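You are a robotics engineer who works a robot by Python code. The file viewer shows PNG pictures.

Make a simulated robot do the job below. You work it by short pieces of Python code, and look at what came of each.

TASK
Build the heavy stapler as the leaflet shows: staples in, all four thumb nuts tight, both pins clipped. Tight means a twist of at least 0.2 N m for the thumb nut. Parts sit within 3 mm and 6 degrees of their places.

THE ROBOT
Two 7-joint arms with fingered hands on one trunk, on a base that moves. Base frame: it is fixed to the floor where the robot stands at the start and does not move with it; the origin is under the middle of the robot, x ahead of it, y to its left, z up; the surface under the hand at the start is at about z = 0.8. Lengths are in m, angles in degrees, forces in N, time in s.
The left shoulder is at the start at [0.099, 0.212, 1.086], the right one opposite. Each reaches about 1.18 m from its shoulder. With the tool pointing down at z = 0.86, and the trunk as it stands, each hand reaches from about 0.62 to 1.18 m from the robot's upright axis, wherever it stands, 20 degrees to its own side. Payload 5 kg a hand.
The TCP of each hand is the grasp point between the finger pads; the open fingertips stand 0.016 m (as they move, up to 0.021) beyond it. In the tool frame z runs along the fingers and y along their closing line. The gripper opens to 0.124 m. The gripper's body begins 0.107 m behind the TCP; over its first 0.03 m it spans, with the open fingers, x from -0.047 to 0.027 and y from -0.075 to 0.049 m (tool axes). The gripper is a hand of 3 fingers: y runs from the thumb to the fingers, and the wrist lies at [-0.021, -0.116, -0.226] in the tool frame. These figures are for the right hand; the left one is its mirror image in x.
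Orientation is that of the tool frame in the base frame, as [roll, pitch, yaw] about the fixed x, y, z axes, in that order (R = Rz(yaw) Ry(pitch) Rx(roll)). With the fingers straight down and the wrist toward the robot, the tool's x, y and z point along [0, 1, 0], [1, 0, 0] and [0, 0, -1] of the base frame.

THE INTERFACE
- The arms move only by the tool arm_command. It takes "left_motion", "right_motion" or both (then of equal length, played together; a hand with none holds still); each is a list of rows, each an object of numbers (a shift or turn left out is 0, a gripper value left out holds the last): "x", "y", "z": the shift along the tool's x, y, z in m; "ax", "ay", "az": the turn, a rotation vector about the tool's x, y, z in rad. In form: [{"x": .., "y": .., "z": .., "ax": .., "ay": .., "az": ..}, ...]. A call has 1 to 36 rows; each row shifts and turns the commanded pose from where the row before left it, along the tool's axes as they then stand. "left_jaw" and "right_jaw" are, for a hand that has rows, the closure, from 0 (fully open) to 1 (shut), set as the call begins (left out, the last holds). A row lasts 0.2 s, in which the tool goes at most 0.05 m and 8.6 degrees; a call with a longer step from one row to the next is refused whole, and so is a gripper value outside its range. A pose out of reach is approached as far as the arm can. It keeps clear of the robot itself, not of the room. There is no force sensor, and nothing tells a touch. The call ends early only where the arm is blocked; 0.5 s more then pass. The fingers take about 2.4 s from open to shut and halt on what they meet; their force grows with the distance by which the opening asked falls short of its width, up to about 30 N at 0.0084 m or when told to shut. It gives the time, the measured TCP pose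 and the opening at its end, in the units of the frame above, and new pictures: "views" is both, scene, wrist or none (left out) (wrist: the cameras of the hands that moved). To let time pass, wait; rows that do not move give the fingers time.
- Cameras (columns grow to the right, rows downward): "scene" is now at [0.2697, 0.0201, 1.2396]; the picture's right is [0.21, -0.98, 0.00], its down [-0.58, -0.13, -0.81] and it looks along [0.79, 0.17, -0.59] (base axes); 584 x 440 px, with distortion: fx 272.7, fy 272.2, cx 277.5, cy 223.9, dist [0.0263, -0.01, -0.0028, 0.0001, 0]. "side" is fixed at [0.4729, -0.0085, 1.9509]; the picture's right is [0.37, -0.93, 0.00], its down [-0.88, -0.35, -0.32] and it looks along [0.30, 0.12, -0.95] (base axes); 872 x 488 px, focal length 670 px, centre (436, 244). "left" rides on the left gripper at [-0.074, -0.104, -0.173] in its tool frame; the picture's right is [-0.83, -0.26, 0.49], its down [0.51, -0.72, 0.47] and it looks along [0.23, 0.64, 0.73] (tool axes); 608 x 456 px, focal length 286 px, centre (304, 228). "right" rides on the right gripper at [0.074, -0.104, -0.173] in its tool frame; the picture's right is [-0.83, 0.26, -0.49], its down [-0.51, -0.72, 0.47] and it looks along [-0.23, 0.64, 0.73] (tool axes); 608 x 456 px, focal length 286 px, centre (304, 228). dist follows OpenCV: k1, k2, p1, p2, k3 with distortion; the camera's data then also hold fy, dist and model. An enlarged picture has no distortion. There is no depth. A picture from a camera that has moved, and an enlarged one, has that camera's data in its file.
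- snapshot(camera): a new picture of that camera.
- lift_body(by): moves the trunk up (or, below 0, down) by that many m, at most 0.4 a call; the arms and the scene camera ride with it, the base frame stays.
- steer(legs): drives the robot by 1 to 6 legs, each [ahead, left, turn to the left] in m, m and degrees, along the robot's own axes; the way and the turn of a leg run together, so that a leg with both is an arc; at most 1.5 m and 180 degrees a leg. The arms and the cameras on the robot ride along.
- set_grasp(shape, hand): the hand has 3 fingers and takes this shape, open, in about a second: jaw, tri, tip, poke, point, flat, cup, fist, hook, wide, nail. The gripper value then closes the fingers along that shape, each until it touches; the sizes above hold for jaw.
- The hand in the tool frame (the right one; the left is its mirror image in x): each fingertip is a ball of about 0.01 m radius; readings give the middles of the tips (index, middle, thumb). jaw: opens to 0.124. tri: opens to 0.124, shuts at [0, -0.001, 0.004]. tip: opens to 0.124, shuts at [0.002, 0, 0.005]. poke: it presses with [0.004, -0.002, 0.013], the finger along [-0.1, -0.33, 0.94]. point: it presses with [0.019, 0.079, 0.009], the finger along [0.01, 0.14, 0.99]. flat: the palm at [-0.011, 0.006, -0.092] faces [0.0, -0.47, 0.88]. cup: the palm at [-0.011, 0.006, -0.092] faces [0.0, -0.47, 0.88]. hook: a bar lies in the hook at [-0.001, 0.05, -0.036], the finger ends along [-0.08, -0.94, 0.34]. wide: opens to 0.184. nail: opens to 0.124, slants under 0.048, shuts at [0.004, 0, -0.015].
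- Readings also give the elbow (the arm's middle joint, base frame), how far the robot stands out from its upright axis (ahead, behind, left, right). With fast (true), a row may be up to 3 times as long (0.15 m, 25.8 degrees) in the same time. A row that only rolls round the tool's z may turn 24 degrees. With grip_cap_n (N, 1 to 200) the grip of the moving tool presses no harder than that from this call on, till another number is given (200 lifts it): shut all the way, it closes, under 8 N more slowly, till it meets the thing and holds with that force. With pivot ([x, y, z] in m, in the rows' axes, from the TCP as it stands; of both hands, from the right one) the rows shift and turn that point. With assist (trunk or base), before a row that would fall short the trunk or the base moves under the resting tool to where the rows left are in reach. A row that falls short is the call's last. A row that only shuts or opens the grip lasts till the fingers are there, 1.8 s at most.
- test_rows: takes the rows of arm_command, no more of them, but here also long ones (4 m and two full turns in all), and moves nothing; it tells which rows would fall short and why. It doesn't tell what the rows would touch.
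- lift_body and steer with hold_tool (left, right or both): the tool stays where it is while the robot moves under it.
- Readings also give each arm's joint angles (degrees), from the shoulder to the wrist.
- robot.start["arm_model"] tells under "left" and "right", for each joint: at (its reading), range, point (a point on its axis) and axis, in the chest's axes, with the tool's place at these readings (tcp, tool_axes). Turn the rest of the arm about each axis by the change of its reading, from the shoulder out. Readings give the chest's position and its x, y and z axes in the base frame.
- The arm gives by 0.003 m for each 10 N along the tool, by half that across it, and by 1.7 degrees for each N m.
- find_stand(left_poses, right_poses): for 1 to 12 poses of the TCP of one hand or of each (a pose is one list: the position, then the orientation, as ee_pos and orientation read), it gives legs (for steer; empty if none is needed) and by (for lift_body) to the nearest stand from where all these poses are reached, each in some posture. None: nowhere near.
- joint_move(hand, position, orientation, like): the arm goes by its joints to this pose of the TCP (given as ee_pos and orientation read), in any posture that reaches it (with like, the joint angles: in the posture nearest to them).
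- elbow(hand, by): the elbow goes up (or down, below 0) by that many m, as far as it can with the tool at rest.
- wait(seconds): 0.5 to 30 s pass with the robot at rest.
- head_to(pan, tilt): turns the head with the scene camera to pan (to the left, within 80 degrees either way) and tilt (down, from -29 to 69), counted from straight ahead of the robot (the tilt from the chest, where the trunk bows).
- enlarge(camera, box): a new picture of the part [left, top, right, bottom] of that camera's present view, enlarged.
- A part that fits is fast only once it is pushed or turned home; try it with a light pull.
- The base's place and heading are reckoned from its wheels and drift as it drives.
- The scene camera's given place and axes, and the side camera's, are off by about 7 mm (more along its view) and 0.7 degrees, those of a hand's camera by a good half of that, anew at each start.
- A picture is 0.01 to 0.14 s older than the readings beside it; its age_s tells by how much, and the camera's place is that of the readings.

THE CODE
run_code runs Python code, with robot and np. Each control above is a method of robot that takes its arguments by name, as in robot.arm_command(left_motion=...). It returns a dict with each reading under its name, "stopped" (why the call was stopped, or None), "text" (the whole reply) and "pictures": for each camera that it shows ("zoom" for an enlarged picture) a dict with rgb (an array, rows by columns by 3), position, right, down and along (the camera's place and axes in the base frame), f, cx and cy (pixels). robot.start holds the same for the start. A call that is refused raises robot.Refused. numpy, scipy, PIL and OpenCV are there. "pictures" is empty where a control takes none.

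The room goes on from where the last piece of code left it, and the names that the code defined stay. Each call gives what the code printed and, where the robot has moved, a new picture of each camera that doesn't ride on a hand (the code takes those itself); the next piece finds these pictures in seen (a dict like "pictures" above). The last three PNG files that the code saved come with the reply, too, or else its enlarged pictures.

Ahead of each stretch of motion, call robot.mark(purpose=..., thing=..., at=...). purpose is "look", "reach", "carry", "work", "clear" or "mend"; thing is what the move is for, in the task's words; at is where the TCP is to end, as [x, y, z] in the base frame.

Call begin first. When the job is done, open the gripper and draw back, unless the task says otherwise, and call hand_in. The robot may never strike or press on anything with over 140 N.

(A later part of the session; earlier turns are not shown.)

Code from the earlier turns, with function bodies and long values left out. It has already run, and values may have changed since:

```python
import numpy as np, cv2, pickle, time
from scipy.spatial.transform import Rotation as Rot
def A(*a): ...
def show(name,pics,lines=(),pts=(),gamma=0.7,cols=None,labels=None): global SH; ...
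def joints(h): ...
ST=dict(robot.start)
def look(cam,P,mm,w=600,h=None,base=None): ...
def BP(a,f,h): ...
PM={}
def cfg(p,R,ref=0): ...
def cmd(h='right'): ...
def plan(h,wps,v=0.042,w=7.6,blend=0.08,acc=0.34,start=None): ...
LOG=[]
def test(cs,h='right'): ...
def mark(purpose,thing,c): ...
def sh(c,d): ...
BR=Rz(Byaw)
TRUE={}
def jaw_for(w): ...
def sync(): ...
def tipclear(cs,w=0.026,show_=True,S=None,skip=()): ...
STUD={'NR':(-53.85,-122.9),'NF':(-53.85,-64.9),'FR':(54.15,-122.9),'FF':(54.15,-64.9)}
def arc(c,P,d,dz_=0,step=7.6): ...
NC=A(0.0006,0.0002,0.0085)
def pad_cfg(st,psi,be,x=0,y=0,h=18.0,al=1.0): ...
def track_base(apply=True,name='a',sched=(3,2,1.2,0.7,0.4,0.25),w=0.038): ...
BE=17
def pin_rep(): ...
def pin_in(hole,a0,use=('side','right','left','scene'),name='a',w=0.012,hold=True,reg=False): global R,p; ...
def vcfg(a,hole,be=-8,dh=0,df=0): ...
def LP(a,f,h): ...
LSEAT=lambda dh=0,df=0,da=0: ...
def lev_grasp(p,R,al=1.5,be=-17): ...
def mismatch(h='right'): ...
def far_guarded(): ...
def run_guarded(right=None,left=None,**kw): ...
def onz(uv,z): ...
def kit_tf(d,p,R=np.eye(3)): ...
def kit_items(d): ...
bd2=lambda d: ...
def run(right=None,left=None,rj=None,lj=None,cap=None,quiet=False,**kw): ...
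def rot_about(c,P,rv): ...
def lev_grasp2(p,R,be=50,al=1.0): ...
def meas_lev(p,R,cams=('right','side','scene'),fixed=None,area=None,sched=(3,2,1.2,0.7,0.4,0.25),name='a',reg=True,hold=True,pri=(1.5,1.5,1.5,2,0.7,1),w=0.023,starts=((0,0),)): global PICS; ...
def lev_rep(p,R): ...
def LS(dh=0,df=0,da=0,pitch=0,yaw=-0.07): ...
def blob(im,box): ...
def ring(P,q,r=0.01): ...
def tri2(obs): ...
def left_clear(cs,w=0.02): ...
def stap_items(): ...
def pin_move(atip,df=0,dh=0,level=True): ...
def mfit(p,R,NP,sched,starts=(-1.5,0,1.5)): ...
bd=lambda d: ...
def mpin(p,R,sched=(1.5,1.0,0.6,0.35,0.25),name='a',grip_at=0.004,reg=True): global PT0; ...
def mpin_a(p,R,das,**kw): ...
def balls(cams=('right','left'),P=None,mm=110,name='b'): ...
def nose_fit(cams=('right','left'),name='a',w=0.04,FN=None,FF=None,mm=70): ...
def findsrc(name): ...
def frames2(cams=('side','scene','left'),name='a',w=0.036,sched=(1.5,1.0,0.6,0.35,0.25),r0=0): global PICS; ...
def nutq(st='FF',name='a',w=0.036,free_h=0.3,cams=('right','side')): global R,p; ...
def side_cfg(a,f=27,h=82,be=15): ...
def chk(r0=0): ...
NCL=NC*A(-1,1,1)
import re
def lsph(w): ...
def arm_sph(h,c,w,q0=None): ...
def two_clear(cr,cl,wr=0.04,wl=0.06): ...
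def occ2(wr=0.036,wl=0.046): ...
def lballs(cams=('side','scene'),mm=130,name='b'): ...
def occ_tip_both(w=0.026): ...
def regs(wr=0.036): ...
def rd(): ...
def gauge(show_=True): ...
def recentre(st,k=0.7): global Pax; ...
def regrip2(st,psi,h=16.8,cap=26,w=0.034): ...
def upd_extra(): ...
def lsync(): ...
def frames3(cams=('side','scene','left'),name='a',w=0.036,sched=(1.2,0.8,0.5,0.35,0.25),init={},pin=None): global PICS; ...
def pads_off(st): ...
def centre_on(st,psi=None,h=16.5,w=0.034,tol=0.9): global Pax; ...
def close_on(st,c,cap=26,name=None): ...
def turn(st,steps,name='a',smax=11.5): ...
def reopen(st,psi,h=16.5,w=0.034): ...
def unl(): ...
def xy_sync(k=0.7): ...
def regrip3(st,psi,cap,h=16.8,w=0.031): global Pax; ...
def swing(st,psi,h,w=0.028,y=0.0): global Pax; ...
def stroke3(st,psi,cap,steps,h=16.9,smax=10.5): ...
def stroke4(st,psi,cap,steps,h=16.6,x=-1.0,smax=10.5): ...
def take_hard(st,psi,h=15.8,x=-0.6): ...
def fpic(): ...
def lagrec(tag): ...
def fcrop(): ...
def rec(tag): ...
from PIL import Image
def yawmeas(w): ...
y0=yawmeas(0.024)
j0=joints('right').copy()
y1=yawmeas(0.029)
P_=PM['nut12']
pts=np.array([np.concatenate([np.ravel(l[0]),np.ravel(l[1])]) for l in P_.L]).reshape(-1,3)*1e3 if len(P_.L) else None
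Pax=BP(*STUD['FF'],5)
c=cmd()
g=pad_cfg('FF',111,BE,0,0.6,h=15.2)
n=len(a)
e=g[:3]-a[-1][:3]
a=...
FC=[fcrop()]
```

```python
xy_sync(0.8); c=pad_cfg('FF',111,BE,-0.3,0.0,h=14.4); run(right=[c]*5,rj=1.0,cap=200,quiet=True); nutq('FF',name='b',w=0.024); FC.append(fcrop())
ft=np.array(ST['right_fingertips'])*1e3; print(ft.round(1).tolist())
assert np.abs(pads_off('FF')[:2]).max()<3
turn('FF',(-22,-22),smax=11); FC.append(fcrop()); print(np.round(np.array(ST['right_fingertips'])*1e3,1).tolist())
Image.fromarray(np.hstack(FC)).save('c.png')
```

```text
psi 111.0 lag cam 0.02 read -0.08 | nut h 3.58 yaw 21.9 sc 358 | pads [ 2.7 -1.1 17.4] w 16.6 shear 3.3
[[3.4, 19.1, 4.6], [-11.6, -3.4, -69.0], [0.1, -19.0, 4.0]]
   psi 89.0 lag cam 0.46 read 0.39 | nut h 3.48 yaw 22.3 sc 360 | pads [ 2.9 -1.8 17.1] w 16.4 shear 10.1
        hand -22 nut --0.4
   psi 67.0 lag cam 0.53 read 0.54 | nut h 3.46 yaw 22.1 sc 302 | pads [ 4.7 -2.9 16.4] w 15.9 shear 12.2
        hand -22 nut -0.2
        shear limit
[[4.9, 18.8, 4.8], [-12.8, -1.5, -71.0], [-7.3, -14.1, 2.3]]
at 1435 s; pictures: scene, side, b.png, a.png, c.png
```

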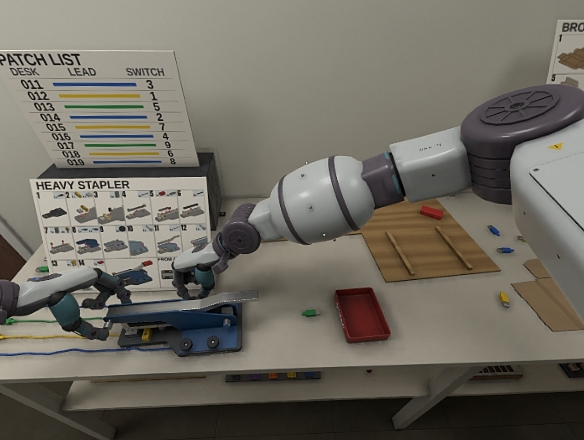

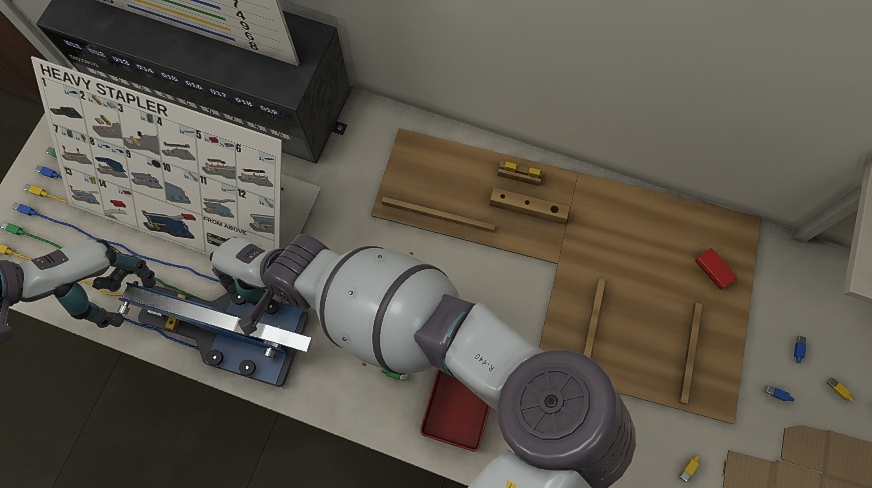

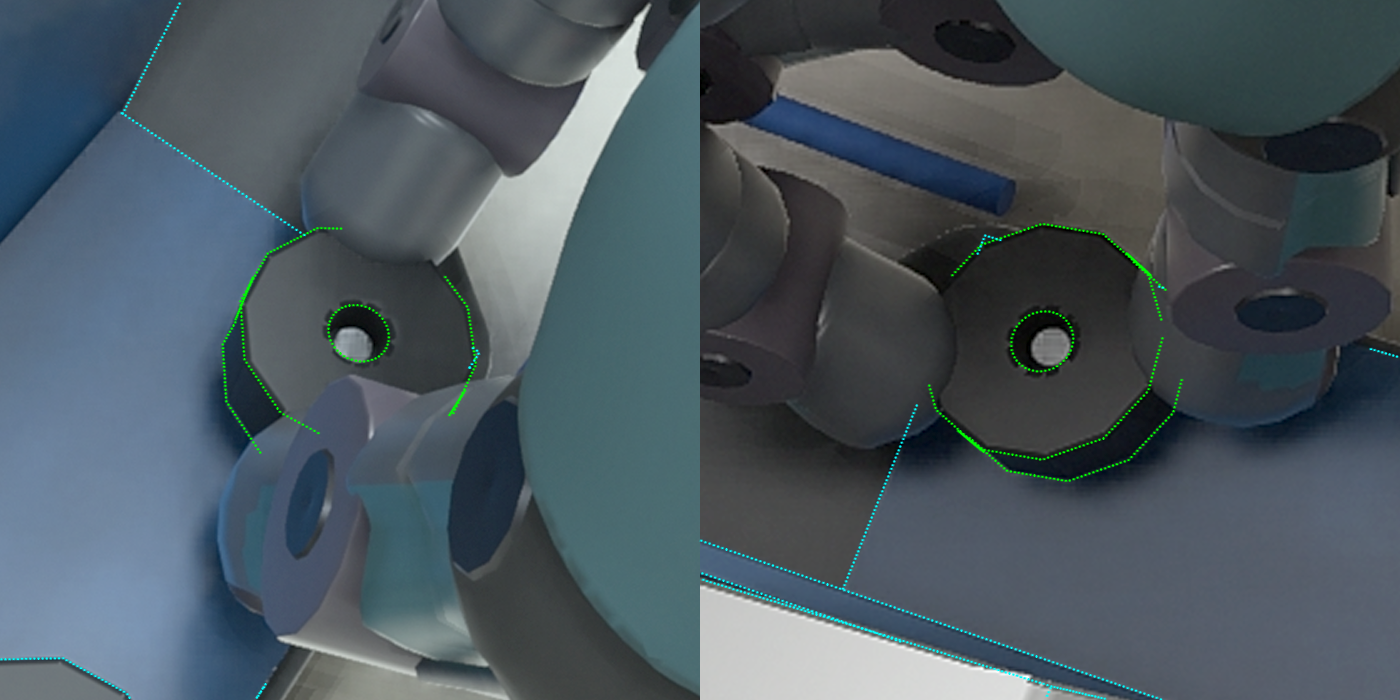

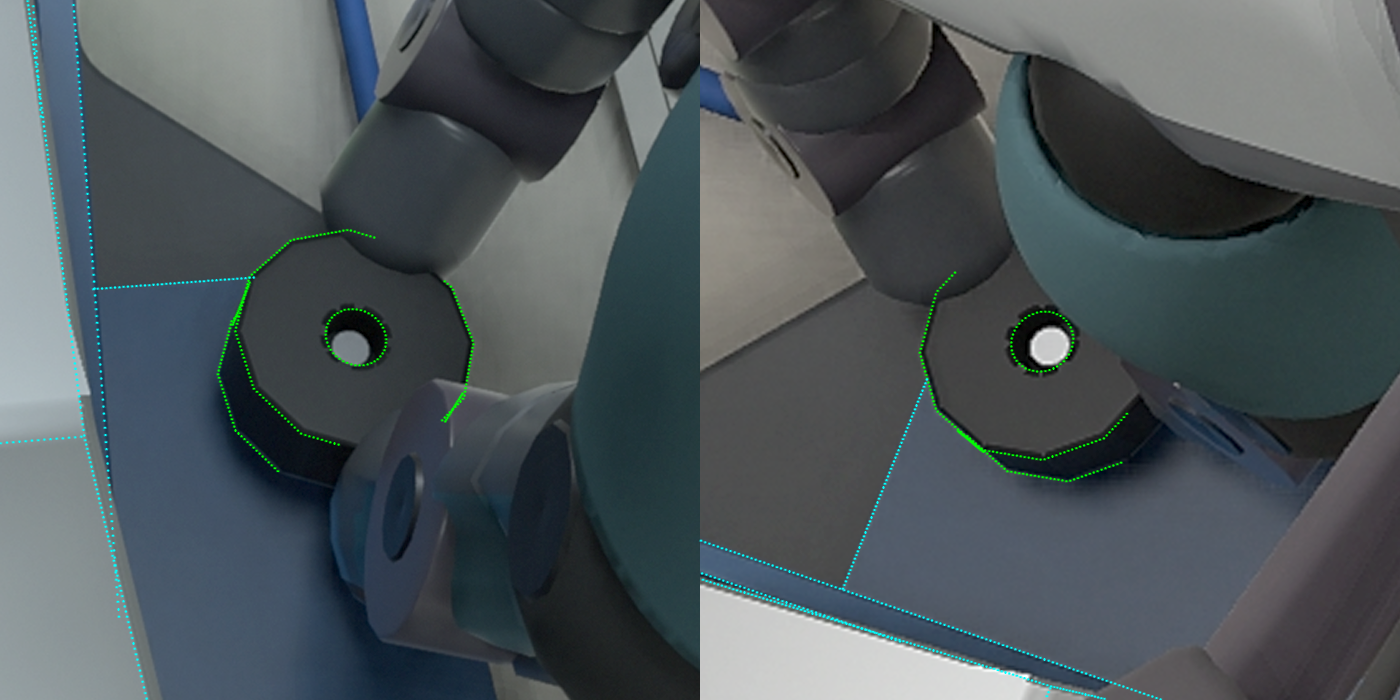

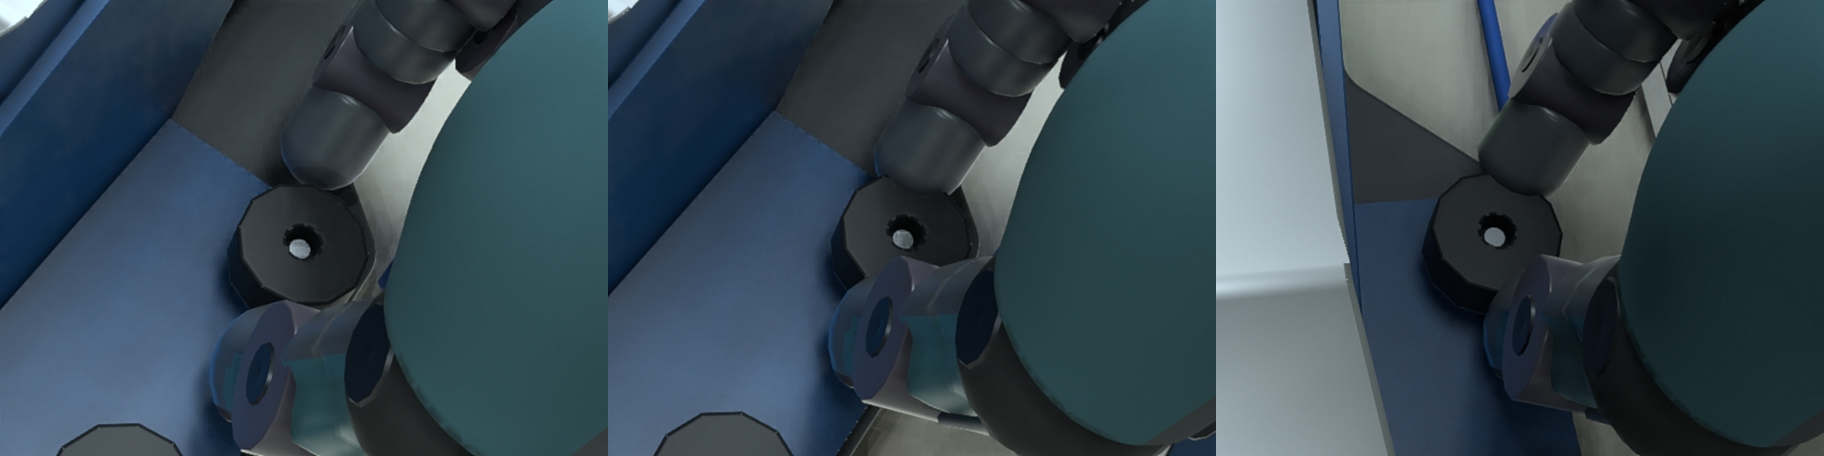

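```python
for n in ['frames3','gauge','lballs','mpin','pin_in','tipclear','two_clear','sync','lsync','settle','stap_items','occ_tip','register','track_base','upd_extra']:
    print(findsrc(n))
c0=cmd(); c1=sh(c0,A(0,0,0.003)); c2=sh(c0,BR@A(0.006,0,0.04)); c2[3]=72; c3=sh(c0,BR@A(0.012,0.0,0.10)); c3[3]=84; c3[5]=10
cs=[c1,c1]+plan('right',[c2,c3],v=[0.012,0.025],blend=[0.015],start=c1)
bb=tipclear(cs[3:],0.031,show_=False,skip=('nutD',)); print({k:v for k,v in bb.items() if v[0]<30},len(cs),two_clear(cs,[cmd('left')],0.035,0.054)); print(test(cs,'right'))
```

```text
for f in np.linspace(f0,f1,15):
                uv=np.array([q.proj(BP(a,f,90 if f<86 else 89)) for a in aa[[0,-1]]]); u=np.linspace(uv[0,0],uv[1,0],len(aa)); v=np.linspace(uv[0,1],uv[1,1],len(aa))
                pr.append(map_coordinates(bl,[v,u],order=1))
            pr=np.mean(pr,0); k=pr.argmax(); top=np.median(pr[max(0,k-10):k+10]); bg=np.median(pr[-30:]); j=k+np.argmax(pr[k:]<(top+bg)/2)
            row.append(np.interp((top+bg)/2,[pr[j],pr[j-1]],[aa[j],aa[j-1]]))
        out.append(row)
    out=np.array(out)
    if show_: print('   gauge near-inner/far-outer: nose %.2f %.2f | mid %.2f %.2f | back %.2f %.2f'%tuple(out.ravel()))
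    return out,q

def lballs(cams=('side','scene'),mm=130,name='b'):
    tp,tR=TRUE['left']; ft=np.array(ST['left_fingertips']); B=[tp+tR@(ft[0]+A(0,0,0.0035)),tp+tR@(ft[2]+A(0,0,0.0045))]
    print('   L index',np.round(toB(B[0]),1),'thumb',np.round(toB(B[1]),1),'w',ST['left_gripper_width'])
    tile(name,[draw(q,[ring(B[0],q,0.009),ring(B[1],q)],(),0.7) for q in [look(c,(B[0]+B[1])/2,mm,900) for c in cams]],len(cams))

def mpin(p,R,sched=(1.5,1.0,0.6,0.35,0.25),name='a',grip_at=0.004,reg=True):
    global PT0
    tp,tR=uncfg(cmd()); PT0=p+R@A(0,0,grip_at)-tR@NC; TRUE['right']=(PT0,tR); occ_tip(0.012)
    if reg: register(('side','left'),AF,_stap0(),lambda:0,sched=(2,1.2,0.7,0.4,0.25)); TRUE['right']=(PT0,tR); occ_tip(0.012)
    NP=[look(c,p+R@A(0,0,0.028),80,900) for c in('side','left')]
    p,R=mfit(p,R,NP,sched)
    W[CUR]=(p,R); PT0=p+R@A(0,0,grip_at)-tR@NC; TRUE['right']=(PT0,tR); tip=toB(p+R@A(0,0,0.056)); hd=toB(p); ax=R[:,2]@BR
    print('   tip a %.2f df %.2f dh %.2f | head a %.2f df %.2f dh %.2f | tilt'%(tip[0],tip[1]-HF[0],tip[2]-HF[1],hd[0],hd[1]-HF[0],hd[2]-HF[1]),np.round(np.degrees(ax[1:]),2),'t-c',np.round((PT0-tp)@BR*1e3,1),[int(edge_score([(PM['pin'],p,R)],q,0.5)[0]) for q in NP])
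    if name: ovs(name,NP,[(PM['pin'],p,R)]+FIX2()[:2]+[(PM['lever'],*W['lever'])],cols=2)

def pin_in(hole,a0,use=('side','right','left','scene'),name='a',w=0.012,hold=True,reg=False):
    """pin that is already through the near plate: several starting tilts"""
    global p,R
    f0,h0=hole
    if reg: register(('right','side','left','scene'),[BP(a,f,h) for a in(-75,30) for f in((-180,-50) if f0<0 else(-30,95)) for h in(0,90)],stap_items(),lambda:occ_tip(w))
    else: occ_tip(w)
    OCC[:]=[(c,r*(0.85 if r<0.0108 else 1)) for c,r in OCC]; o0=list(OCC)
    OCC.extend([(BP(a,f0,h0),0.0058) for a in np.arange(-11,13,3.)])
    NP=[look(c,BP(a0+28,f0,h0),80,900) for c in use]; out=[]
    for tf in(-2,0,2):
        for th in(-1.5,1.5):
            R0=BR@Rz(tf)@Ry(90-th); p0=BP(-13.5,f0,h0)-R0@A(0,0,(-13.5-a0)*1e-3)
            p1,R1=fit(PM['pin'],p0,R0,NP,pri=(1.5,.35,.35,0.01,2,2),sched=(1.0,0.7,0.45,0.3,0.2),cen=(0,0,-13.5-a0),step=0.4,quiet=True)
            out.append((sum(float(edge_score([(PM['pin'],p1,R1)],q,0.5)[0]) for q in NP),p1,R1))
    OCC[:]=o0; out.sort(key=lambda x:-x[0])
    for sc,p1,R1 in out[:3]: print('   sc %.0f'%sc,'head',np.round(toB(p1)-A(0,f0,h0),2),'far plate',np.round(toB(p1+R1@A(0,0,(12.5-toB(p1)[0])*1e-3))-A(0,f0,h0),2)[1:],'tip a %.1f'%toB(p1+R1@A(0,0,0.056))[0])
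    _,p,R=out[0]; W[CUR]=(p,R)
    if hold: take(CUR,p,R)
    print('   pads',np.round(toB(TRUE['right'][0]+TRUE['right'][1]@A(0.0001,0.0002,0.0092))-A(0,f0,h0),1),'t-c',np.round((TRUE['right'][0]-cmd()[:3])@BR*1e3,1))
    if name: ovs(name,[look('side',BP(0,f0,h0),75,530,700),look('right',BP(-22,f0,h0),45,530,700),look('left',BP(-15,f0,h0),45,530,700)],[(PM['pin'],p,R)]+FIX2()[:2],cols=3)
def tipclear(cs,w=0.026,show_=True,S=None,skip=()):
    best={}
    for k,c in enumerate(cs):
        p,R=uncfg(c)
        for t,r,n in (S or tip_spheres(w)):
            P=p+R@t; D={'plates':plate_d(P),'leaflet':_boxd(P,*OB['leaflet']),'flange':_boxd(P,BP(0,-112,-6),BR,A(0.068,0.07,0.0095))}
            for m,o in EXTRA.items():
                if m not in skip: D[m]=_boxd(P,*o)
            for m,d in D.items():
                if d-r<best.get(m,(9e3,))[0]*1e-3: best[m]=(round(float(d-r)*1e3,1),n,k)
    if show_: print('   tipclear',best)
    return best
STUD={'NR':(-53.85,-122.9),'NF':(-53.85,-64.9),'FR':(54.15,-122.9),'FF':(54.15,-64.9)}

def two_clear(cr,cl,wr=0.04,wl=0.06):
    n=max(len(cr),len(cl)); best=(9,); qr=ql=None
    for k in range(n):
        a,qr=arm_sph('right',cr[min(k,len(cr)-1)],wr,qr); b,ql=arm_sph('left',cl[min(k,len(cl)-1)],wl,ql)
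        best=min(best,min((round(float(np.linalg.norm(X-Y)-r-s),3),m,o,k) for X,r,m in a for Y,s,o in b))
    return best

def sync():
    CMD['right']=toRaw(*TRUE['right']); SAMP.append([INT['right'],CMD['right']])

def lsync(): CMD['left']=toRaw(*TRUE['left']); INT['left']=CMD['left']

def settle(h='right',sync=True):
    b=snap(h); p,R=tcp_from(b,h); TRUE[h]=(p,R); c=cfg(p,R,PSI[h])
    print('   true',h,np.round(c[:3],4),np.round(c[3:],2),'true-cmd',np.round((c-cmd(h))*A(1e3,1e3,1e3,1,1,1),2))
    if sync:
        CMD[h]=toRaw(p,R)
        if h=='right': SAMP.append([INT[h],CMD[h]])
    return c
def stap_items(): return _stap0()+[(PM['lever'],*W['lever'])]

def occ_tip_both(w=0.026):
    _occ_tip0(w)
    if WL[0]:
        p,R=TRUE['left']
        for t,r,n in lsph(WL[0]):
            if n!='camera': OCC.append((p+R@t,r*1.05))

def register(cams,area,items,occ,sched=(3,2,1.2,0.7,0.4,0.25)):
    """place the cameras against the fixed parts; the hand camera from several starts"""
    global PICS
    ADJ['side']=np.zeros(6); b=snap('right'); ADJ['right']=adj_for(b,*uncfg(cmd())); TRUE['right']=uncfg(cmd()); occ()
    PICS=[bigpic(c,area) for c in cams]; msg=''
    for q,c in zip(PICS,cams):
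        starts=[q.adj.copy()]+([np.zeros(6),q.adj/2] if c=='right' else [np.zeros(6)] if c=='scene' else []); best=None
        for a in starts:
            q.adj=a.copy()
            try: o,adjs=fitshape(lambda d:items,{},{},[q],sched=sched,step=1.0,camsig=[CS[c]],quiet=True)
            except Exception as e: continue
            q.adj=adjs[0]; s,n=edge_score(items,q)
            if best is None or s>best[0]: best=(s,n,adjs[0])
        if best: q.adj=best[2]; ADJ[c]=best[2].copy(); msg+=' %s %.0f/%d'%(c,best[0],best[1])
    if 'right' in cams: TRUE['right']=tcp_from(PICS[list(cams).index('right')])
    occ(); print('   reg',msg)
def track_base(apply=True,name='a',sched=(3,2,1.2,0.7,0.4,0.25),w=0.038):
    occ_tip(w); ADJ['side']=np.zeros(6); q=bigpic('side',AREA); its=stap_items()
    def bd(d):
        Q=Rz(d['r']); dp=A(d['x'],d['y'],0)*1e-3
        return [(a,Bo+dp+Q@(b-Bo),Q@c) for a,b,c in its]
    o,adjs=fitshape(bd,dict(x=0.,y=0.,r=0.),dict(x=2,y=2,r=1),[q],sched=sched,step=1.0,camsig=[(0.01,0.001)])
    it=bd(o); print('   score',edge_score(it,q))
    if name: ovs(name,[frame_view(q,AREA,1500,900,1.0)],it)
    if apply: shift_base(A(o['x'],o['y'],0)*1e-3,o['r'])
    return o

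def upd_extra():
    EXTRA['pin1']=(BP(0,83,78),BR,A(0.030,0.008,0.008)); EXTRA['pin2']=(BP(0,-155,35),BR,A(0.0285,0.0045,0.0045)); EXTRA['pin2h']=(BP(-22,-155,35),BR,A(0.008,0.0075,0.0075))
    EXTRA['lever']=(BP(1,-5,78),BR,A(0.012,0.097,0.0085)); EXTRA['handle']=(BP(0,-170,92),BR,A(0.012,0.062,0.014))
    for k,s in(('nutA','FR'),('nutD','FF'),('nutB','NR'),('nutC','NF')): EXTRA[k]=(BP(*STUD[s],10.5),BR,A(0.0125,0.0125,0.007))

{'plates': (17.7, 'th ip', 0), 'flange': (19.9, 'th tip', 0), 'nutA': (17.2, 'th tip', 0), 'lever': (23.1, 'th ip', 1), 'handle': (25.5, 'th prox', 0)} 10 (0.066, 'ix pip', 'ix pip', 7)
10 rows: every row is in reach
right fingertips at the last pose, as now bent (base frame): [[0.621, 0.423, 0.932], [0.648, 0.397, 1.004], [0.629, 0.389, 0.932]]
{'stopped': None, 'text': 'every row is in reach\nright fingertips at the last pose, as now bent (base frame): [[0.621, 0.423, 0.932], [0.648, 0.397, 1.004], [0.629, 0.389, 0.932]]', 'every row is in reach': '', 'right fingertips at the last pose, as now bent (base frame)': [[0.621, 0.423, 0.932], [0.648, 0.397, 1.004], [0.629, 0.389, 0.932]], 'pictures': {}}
at 1435 s; pictures: scene, side
```

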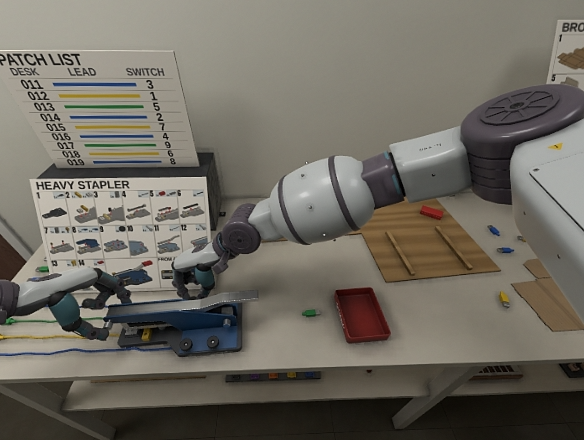

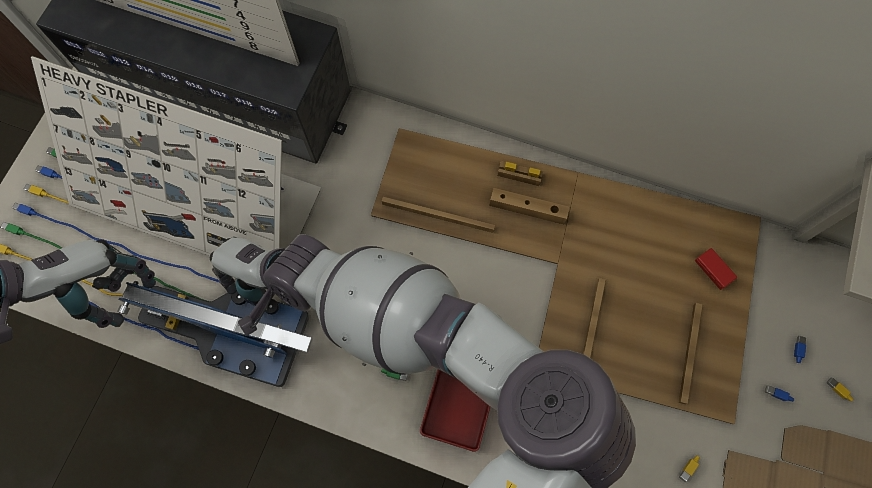

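```python
mark('clear','thumb nut',c3); run(right=cs,rj=jaw_for(0.031),cap=10)
regs(0.031); sync(); o=track_base(apply=False,name=None,w=0.031); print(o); g,q=gauge()
print(findsrc('frames3')[-2500:]); 
show('a',[look('side',BP(0,75,80),110,800),look('right',BP(10,80,80),110,800)])
show('b',[look('left',BP(-20,80,80),90,800),look('scene',BP(-10,80,80),110,800)])
```

```text
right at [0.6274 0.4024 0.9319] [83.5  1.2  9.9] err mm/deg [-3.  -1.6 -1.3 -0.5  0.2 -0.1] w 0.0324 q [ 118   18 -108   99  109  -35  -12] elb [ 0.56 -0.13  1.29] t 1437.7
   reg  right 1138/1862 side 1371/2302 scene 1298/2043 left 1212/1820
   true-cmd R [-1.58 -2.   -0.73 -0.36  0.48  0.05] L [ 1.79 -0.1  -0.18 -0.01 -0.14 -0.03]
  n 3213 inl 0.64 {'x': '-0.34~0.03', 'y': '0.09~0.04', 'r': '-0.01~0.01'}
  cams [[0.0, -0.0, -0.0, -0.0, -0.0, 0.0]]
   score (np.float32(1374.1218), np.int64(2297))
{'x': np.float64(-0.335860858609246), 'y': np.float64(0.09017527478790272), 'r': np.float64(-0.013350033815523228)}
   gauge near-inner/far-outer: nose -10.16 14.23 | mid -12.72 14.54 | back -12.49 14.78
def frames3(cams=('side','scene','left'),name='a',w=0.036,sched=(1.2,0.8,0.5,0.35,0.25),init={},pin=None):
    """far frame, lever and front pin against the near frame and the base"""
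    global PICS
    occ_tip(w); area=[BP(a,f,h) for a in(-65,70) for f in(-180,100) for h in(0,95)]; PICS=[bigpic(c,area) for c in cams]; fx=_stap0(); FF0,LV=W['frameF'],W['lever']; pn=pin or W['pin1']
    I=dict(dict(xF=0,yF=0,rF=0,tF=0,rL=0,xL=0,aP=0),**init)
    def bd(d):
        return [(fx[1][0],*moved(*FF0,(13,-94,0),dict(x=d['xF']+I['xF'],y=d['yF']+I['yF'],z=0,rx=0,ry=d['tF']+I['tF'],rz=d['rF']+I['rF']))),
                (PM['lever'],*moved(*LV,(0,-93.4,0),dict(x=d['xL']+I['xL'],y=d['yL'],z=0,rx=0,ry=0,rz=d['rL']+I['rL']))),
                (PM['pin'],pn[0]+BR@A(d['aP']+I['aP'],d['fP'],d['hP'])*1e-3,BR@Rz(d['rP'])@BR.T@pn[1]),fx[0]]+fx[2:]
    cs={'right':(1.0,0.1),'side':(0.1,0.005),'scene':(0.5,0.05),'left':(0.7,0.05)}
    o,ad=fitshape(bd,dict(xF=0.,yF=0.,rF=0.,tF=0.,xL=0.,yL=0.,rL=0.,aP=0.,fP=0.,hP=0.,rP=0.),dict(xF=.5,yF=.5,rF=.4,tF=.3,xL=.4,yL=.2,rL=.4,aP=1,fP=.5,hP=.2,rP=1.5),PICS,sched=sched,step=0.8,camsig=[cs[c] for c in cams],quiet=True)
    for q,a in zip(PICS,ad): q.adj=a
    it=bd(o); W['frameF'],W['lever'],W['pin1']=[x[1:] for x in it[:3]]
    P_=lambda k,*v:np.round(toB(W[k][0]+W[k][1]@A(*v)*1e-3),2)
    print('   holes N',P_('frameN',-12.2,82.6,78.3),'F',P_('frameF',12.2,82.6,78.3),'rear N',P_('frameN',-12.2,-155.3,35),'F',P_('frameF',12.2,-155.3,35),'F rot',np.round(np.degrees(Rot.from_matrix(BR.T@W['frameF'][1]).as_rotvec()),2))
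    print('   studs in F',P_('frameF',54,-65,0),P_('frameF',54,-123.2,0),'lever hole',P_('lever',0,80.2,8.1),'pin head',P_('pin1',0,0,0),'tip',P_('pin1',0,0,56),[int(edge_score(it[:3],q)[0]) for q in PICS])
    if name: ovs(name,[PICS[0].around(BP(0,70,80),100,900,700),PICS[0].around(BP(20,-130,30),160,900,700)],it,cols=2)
at 1438 s; pictures: scene, side, a.png, b.png
```

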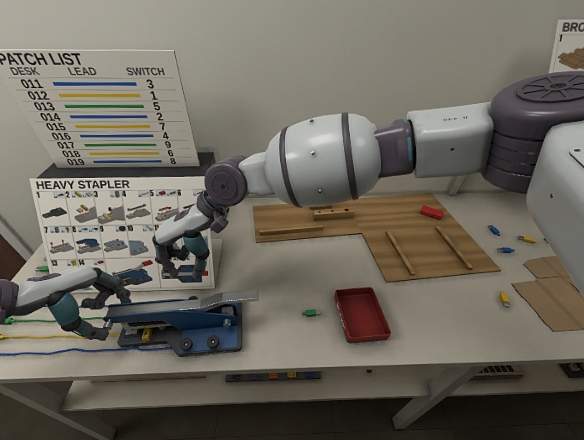

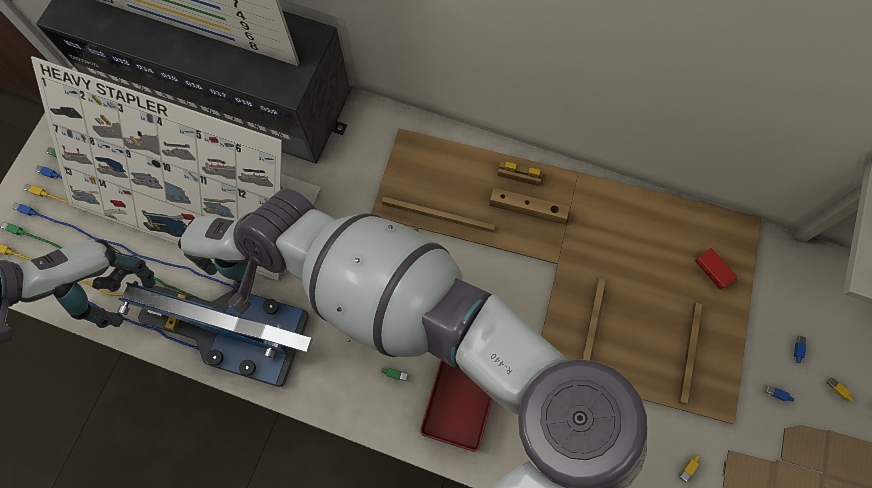

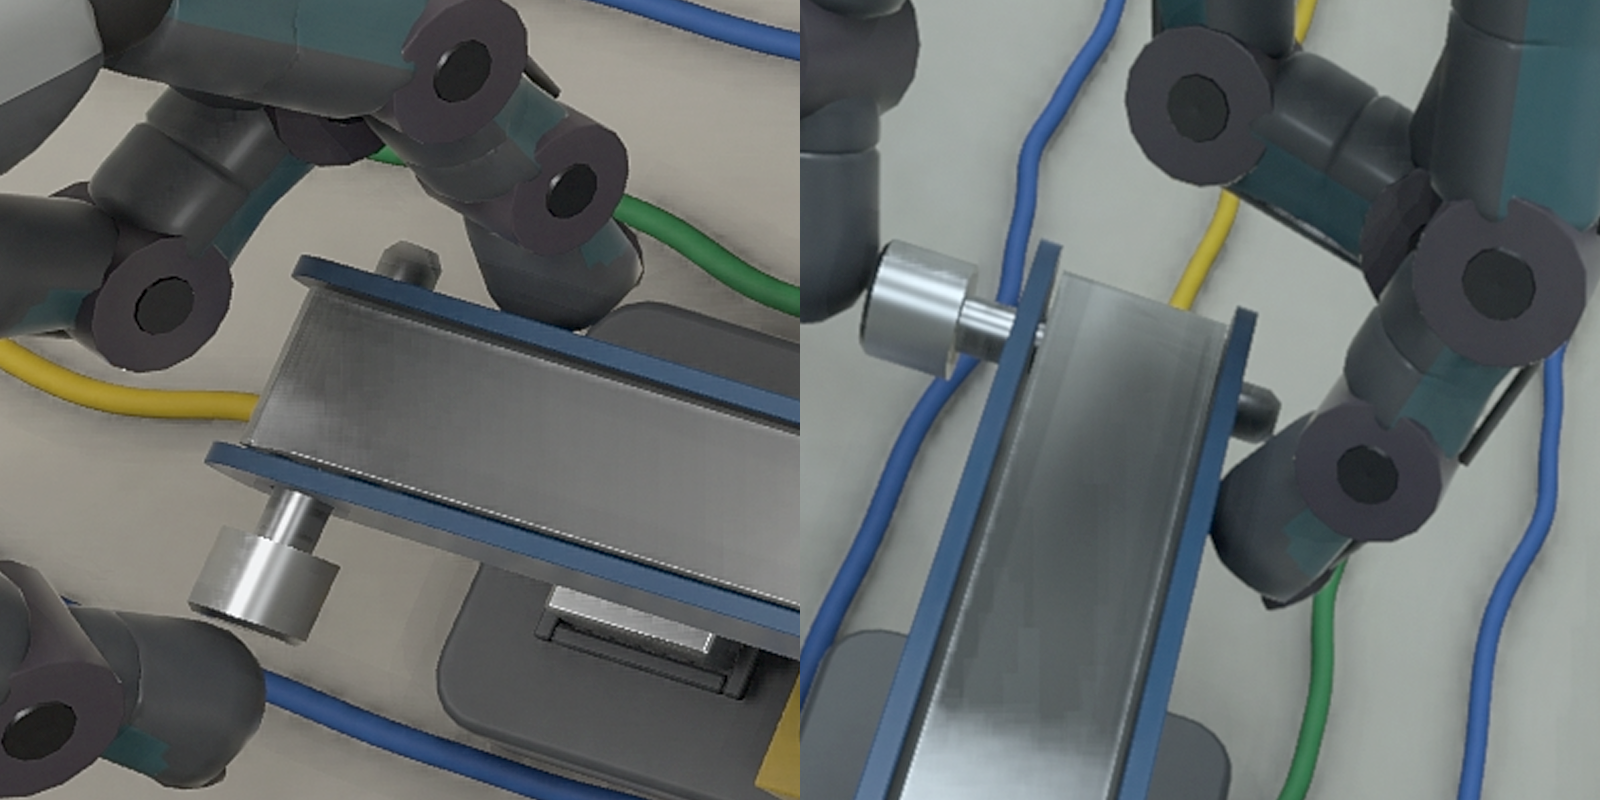

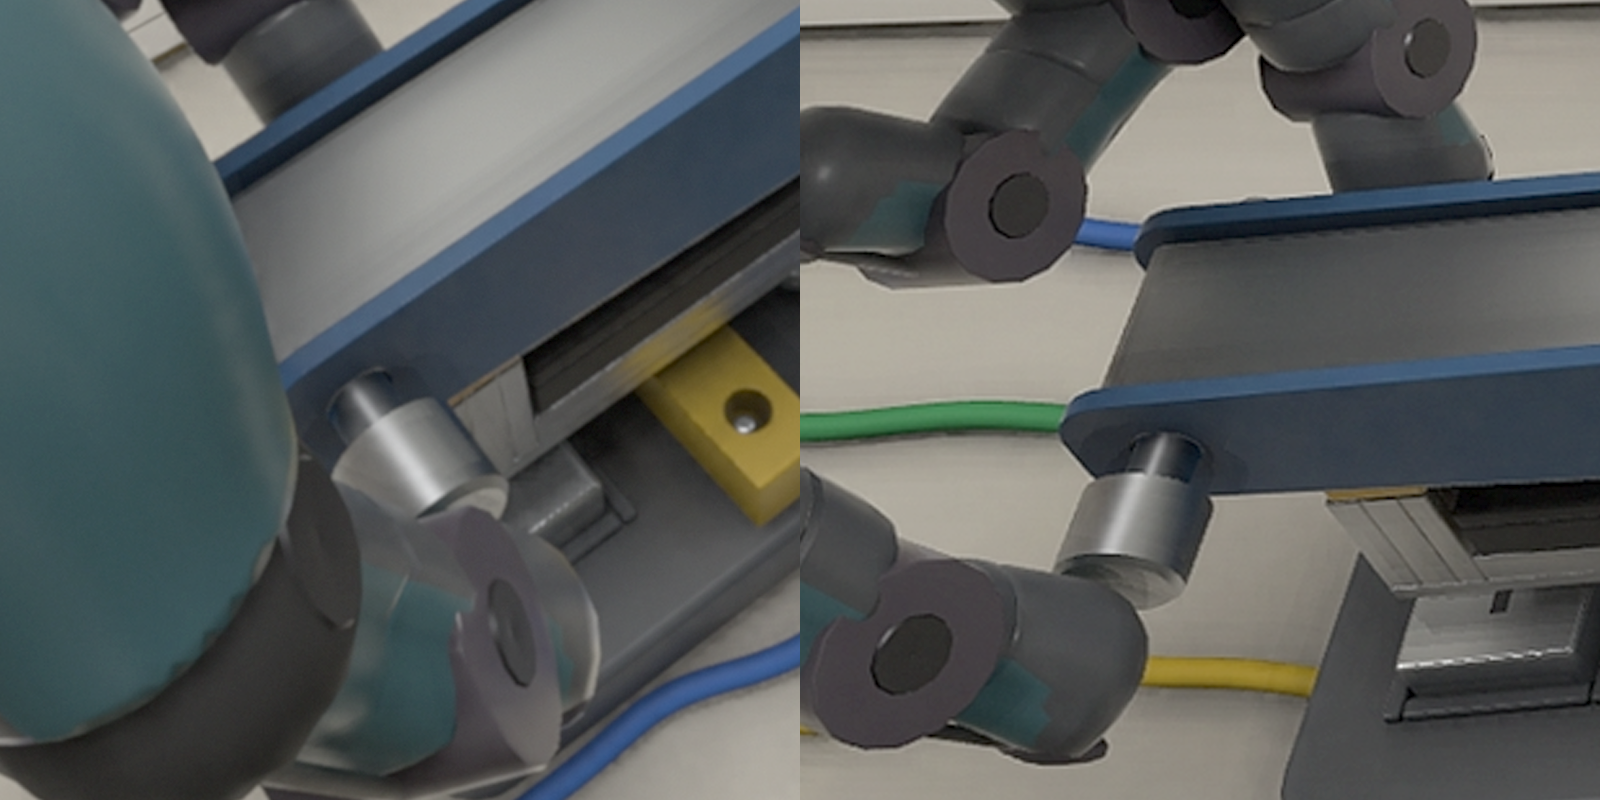

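```python
frames3(cams=('side','scene','left','right'),w=0.031,init=dict(aP=-3.0),sched=(2,1.2,0.8,0.5,0.35,0.25))
lballs(cams=('side','right'),mm=120)
print(findsrc('lsph')); print(cmd('left'),NCL,NC)
```

```text
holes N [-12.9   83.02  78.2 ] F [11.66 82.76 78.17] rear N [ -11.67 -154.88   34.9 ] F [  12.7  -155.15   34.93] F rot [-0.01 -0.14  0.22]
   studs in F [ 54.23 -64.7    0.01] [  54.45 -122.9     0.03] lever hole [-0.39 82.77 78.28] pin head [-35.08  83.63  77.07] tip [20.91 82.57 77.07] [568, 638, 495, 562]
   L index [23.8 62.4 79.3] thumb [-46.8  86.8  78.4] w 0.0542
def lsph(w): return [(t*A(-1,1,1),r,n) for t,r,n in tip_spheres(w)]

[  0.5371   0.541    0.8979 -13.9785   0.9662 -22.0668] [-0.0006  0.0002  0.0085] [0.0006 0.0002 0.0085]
at 1438 s; pictures: a.png, b.png
```

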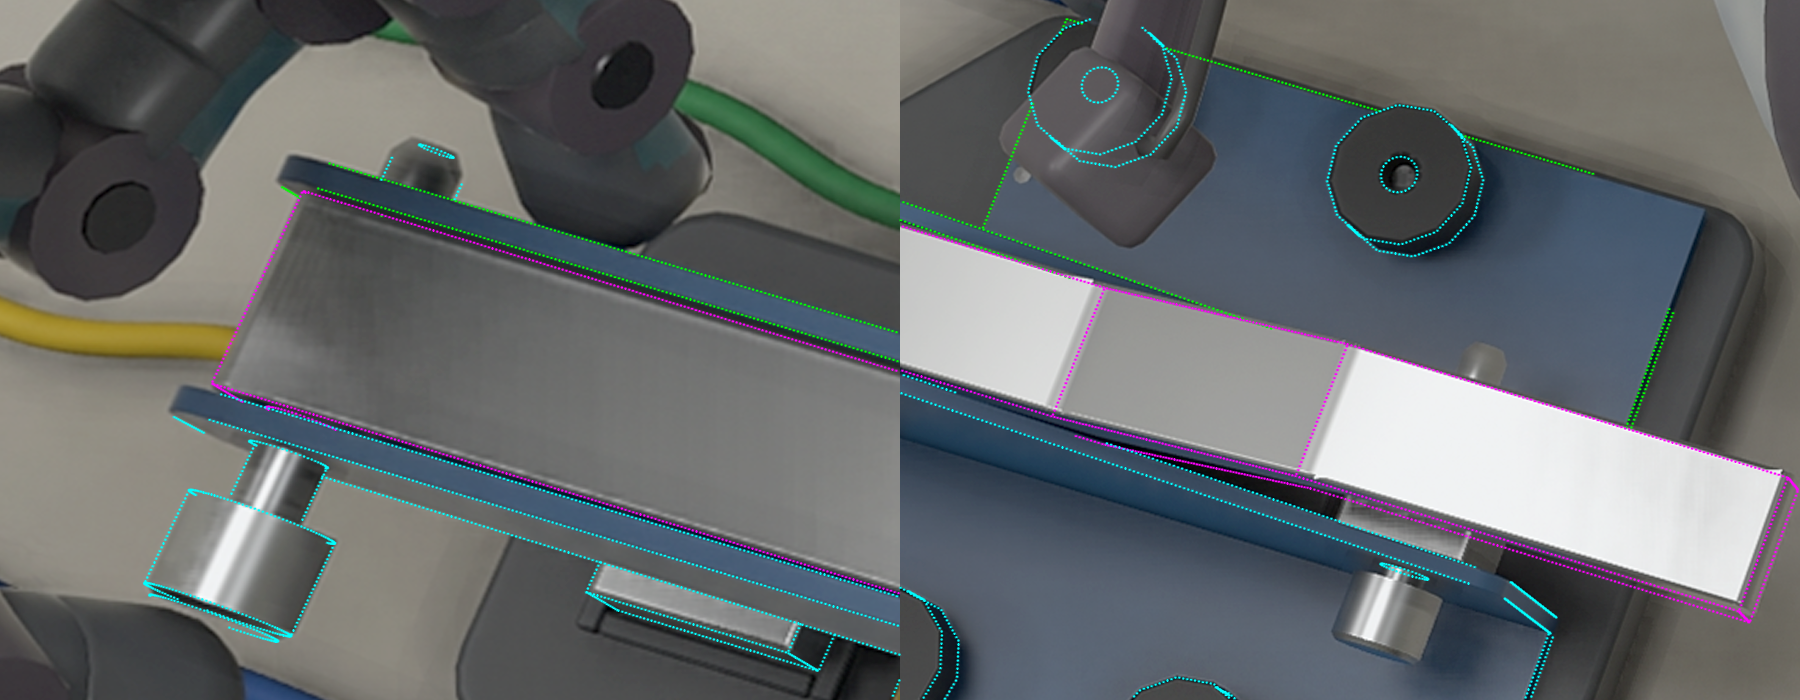

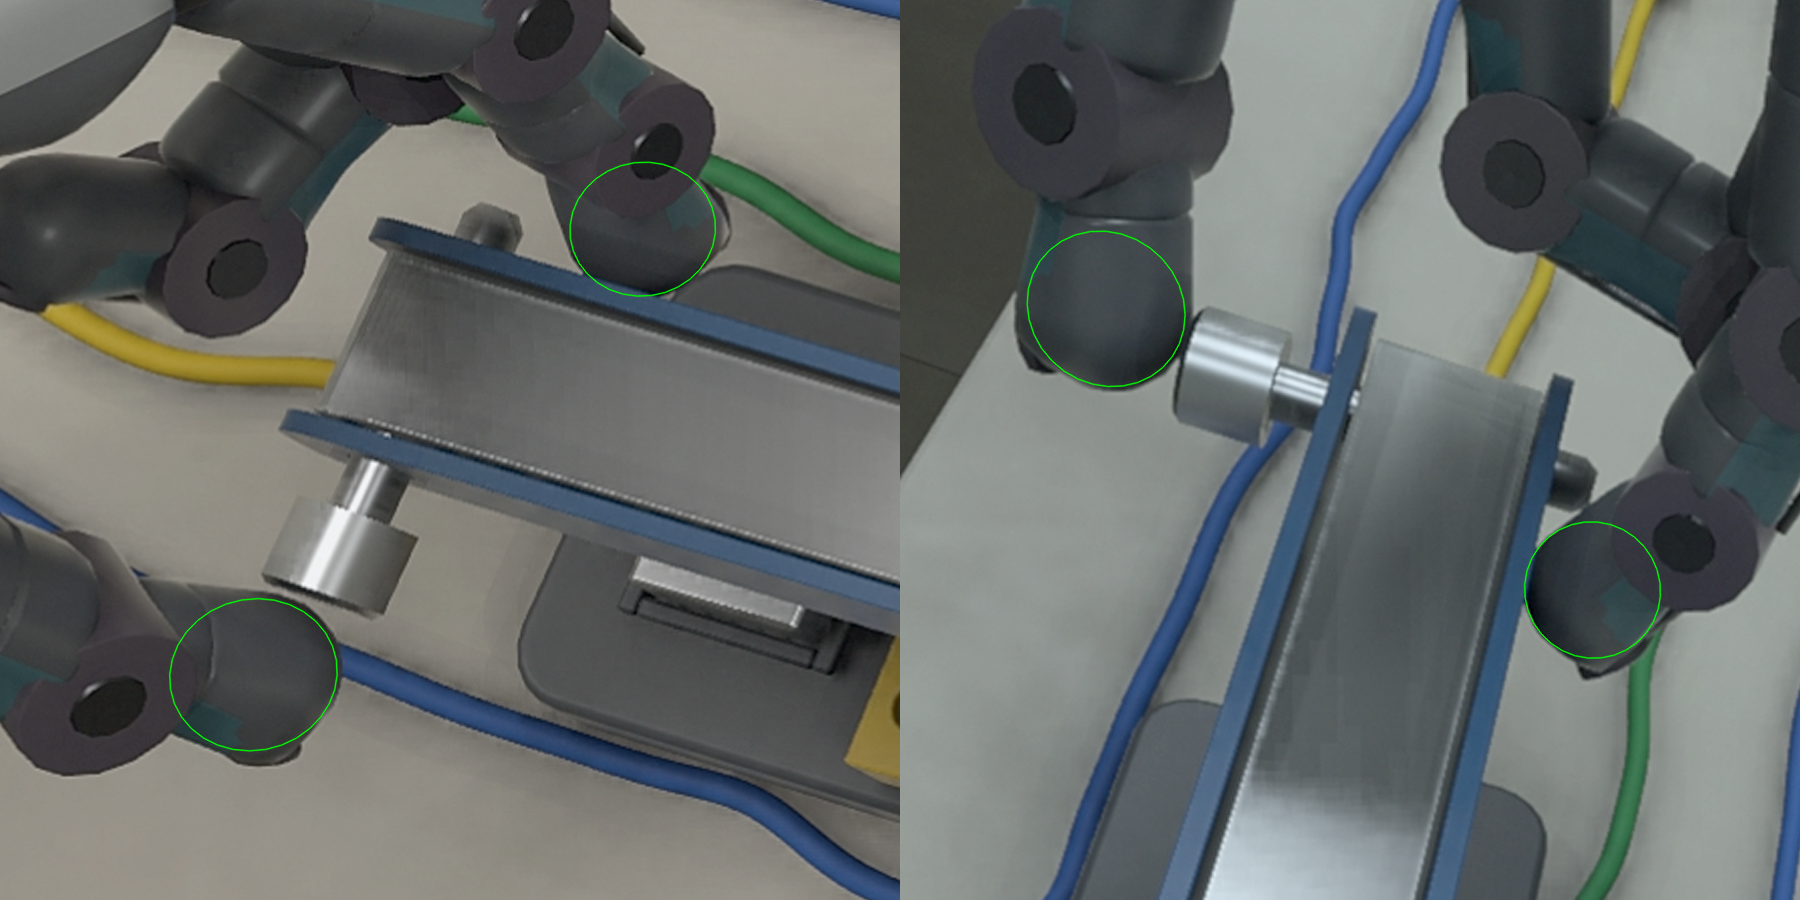

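```python
c0=cmd('left'); c1=sh(c0,BR@A(0.0035,-0.0026,-0.0020))
mark('mend','front pin',c1); run(left=[sh(c0,(c1-c0)[:3]*0.5),c1],quiet=True)
regs(0.031); frames3(cams=('side','scene','left','right'),w=0.031,name=None); lballs(cams=('side','right'),mm=120)
```

```text
reg  right 1157/1891 side 1385/2331 scene 1390/2079 left 1224/1840
   true-cmd R [ 0.12 -0.44 -0.1  -0.07  0.07  0.07] L [ 1.54 -0.92  0.07 -0.01 -0.11  0.02]
   holes N [-12.9   83.02  78.2 ] F [11.67 82.74 78.16] rear N [ -11.67 -154.88   34.9 ] F [  12.67 -155.17   34.94] F rot [-0.02 -0.17  0.21]
   studs in F [ 54.24 -64.72   0.03] [  54.46 -122.92    0.05] lever hole [-0.54 82.69 78.28] pin head [-34.42  83.03  77.04] tip [21.58 82.59 77.04] [544, 614, 434, 549]
   L index [27.  59.  77.5] thumb [-43.7  83.4  76.6] w 0.0542
at 1439 s; pictures: scene, side, b.png
```

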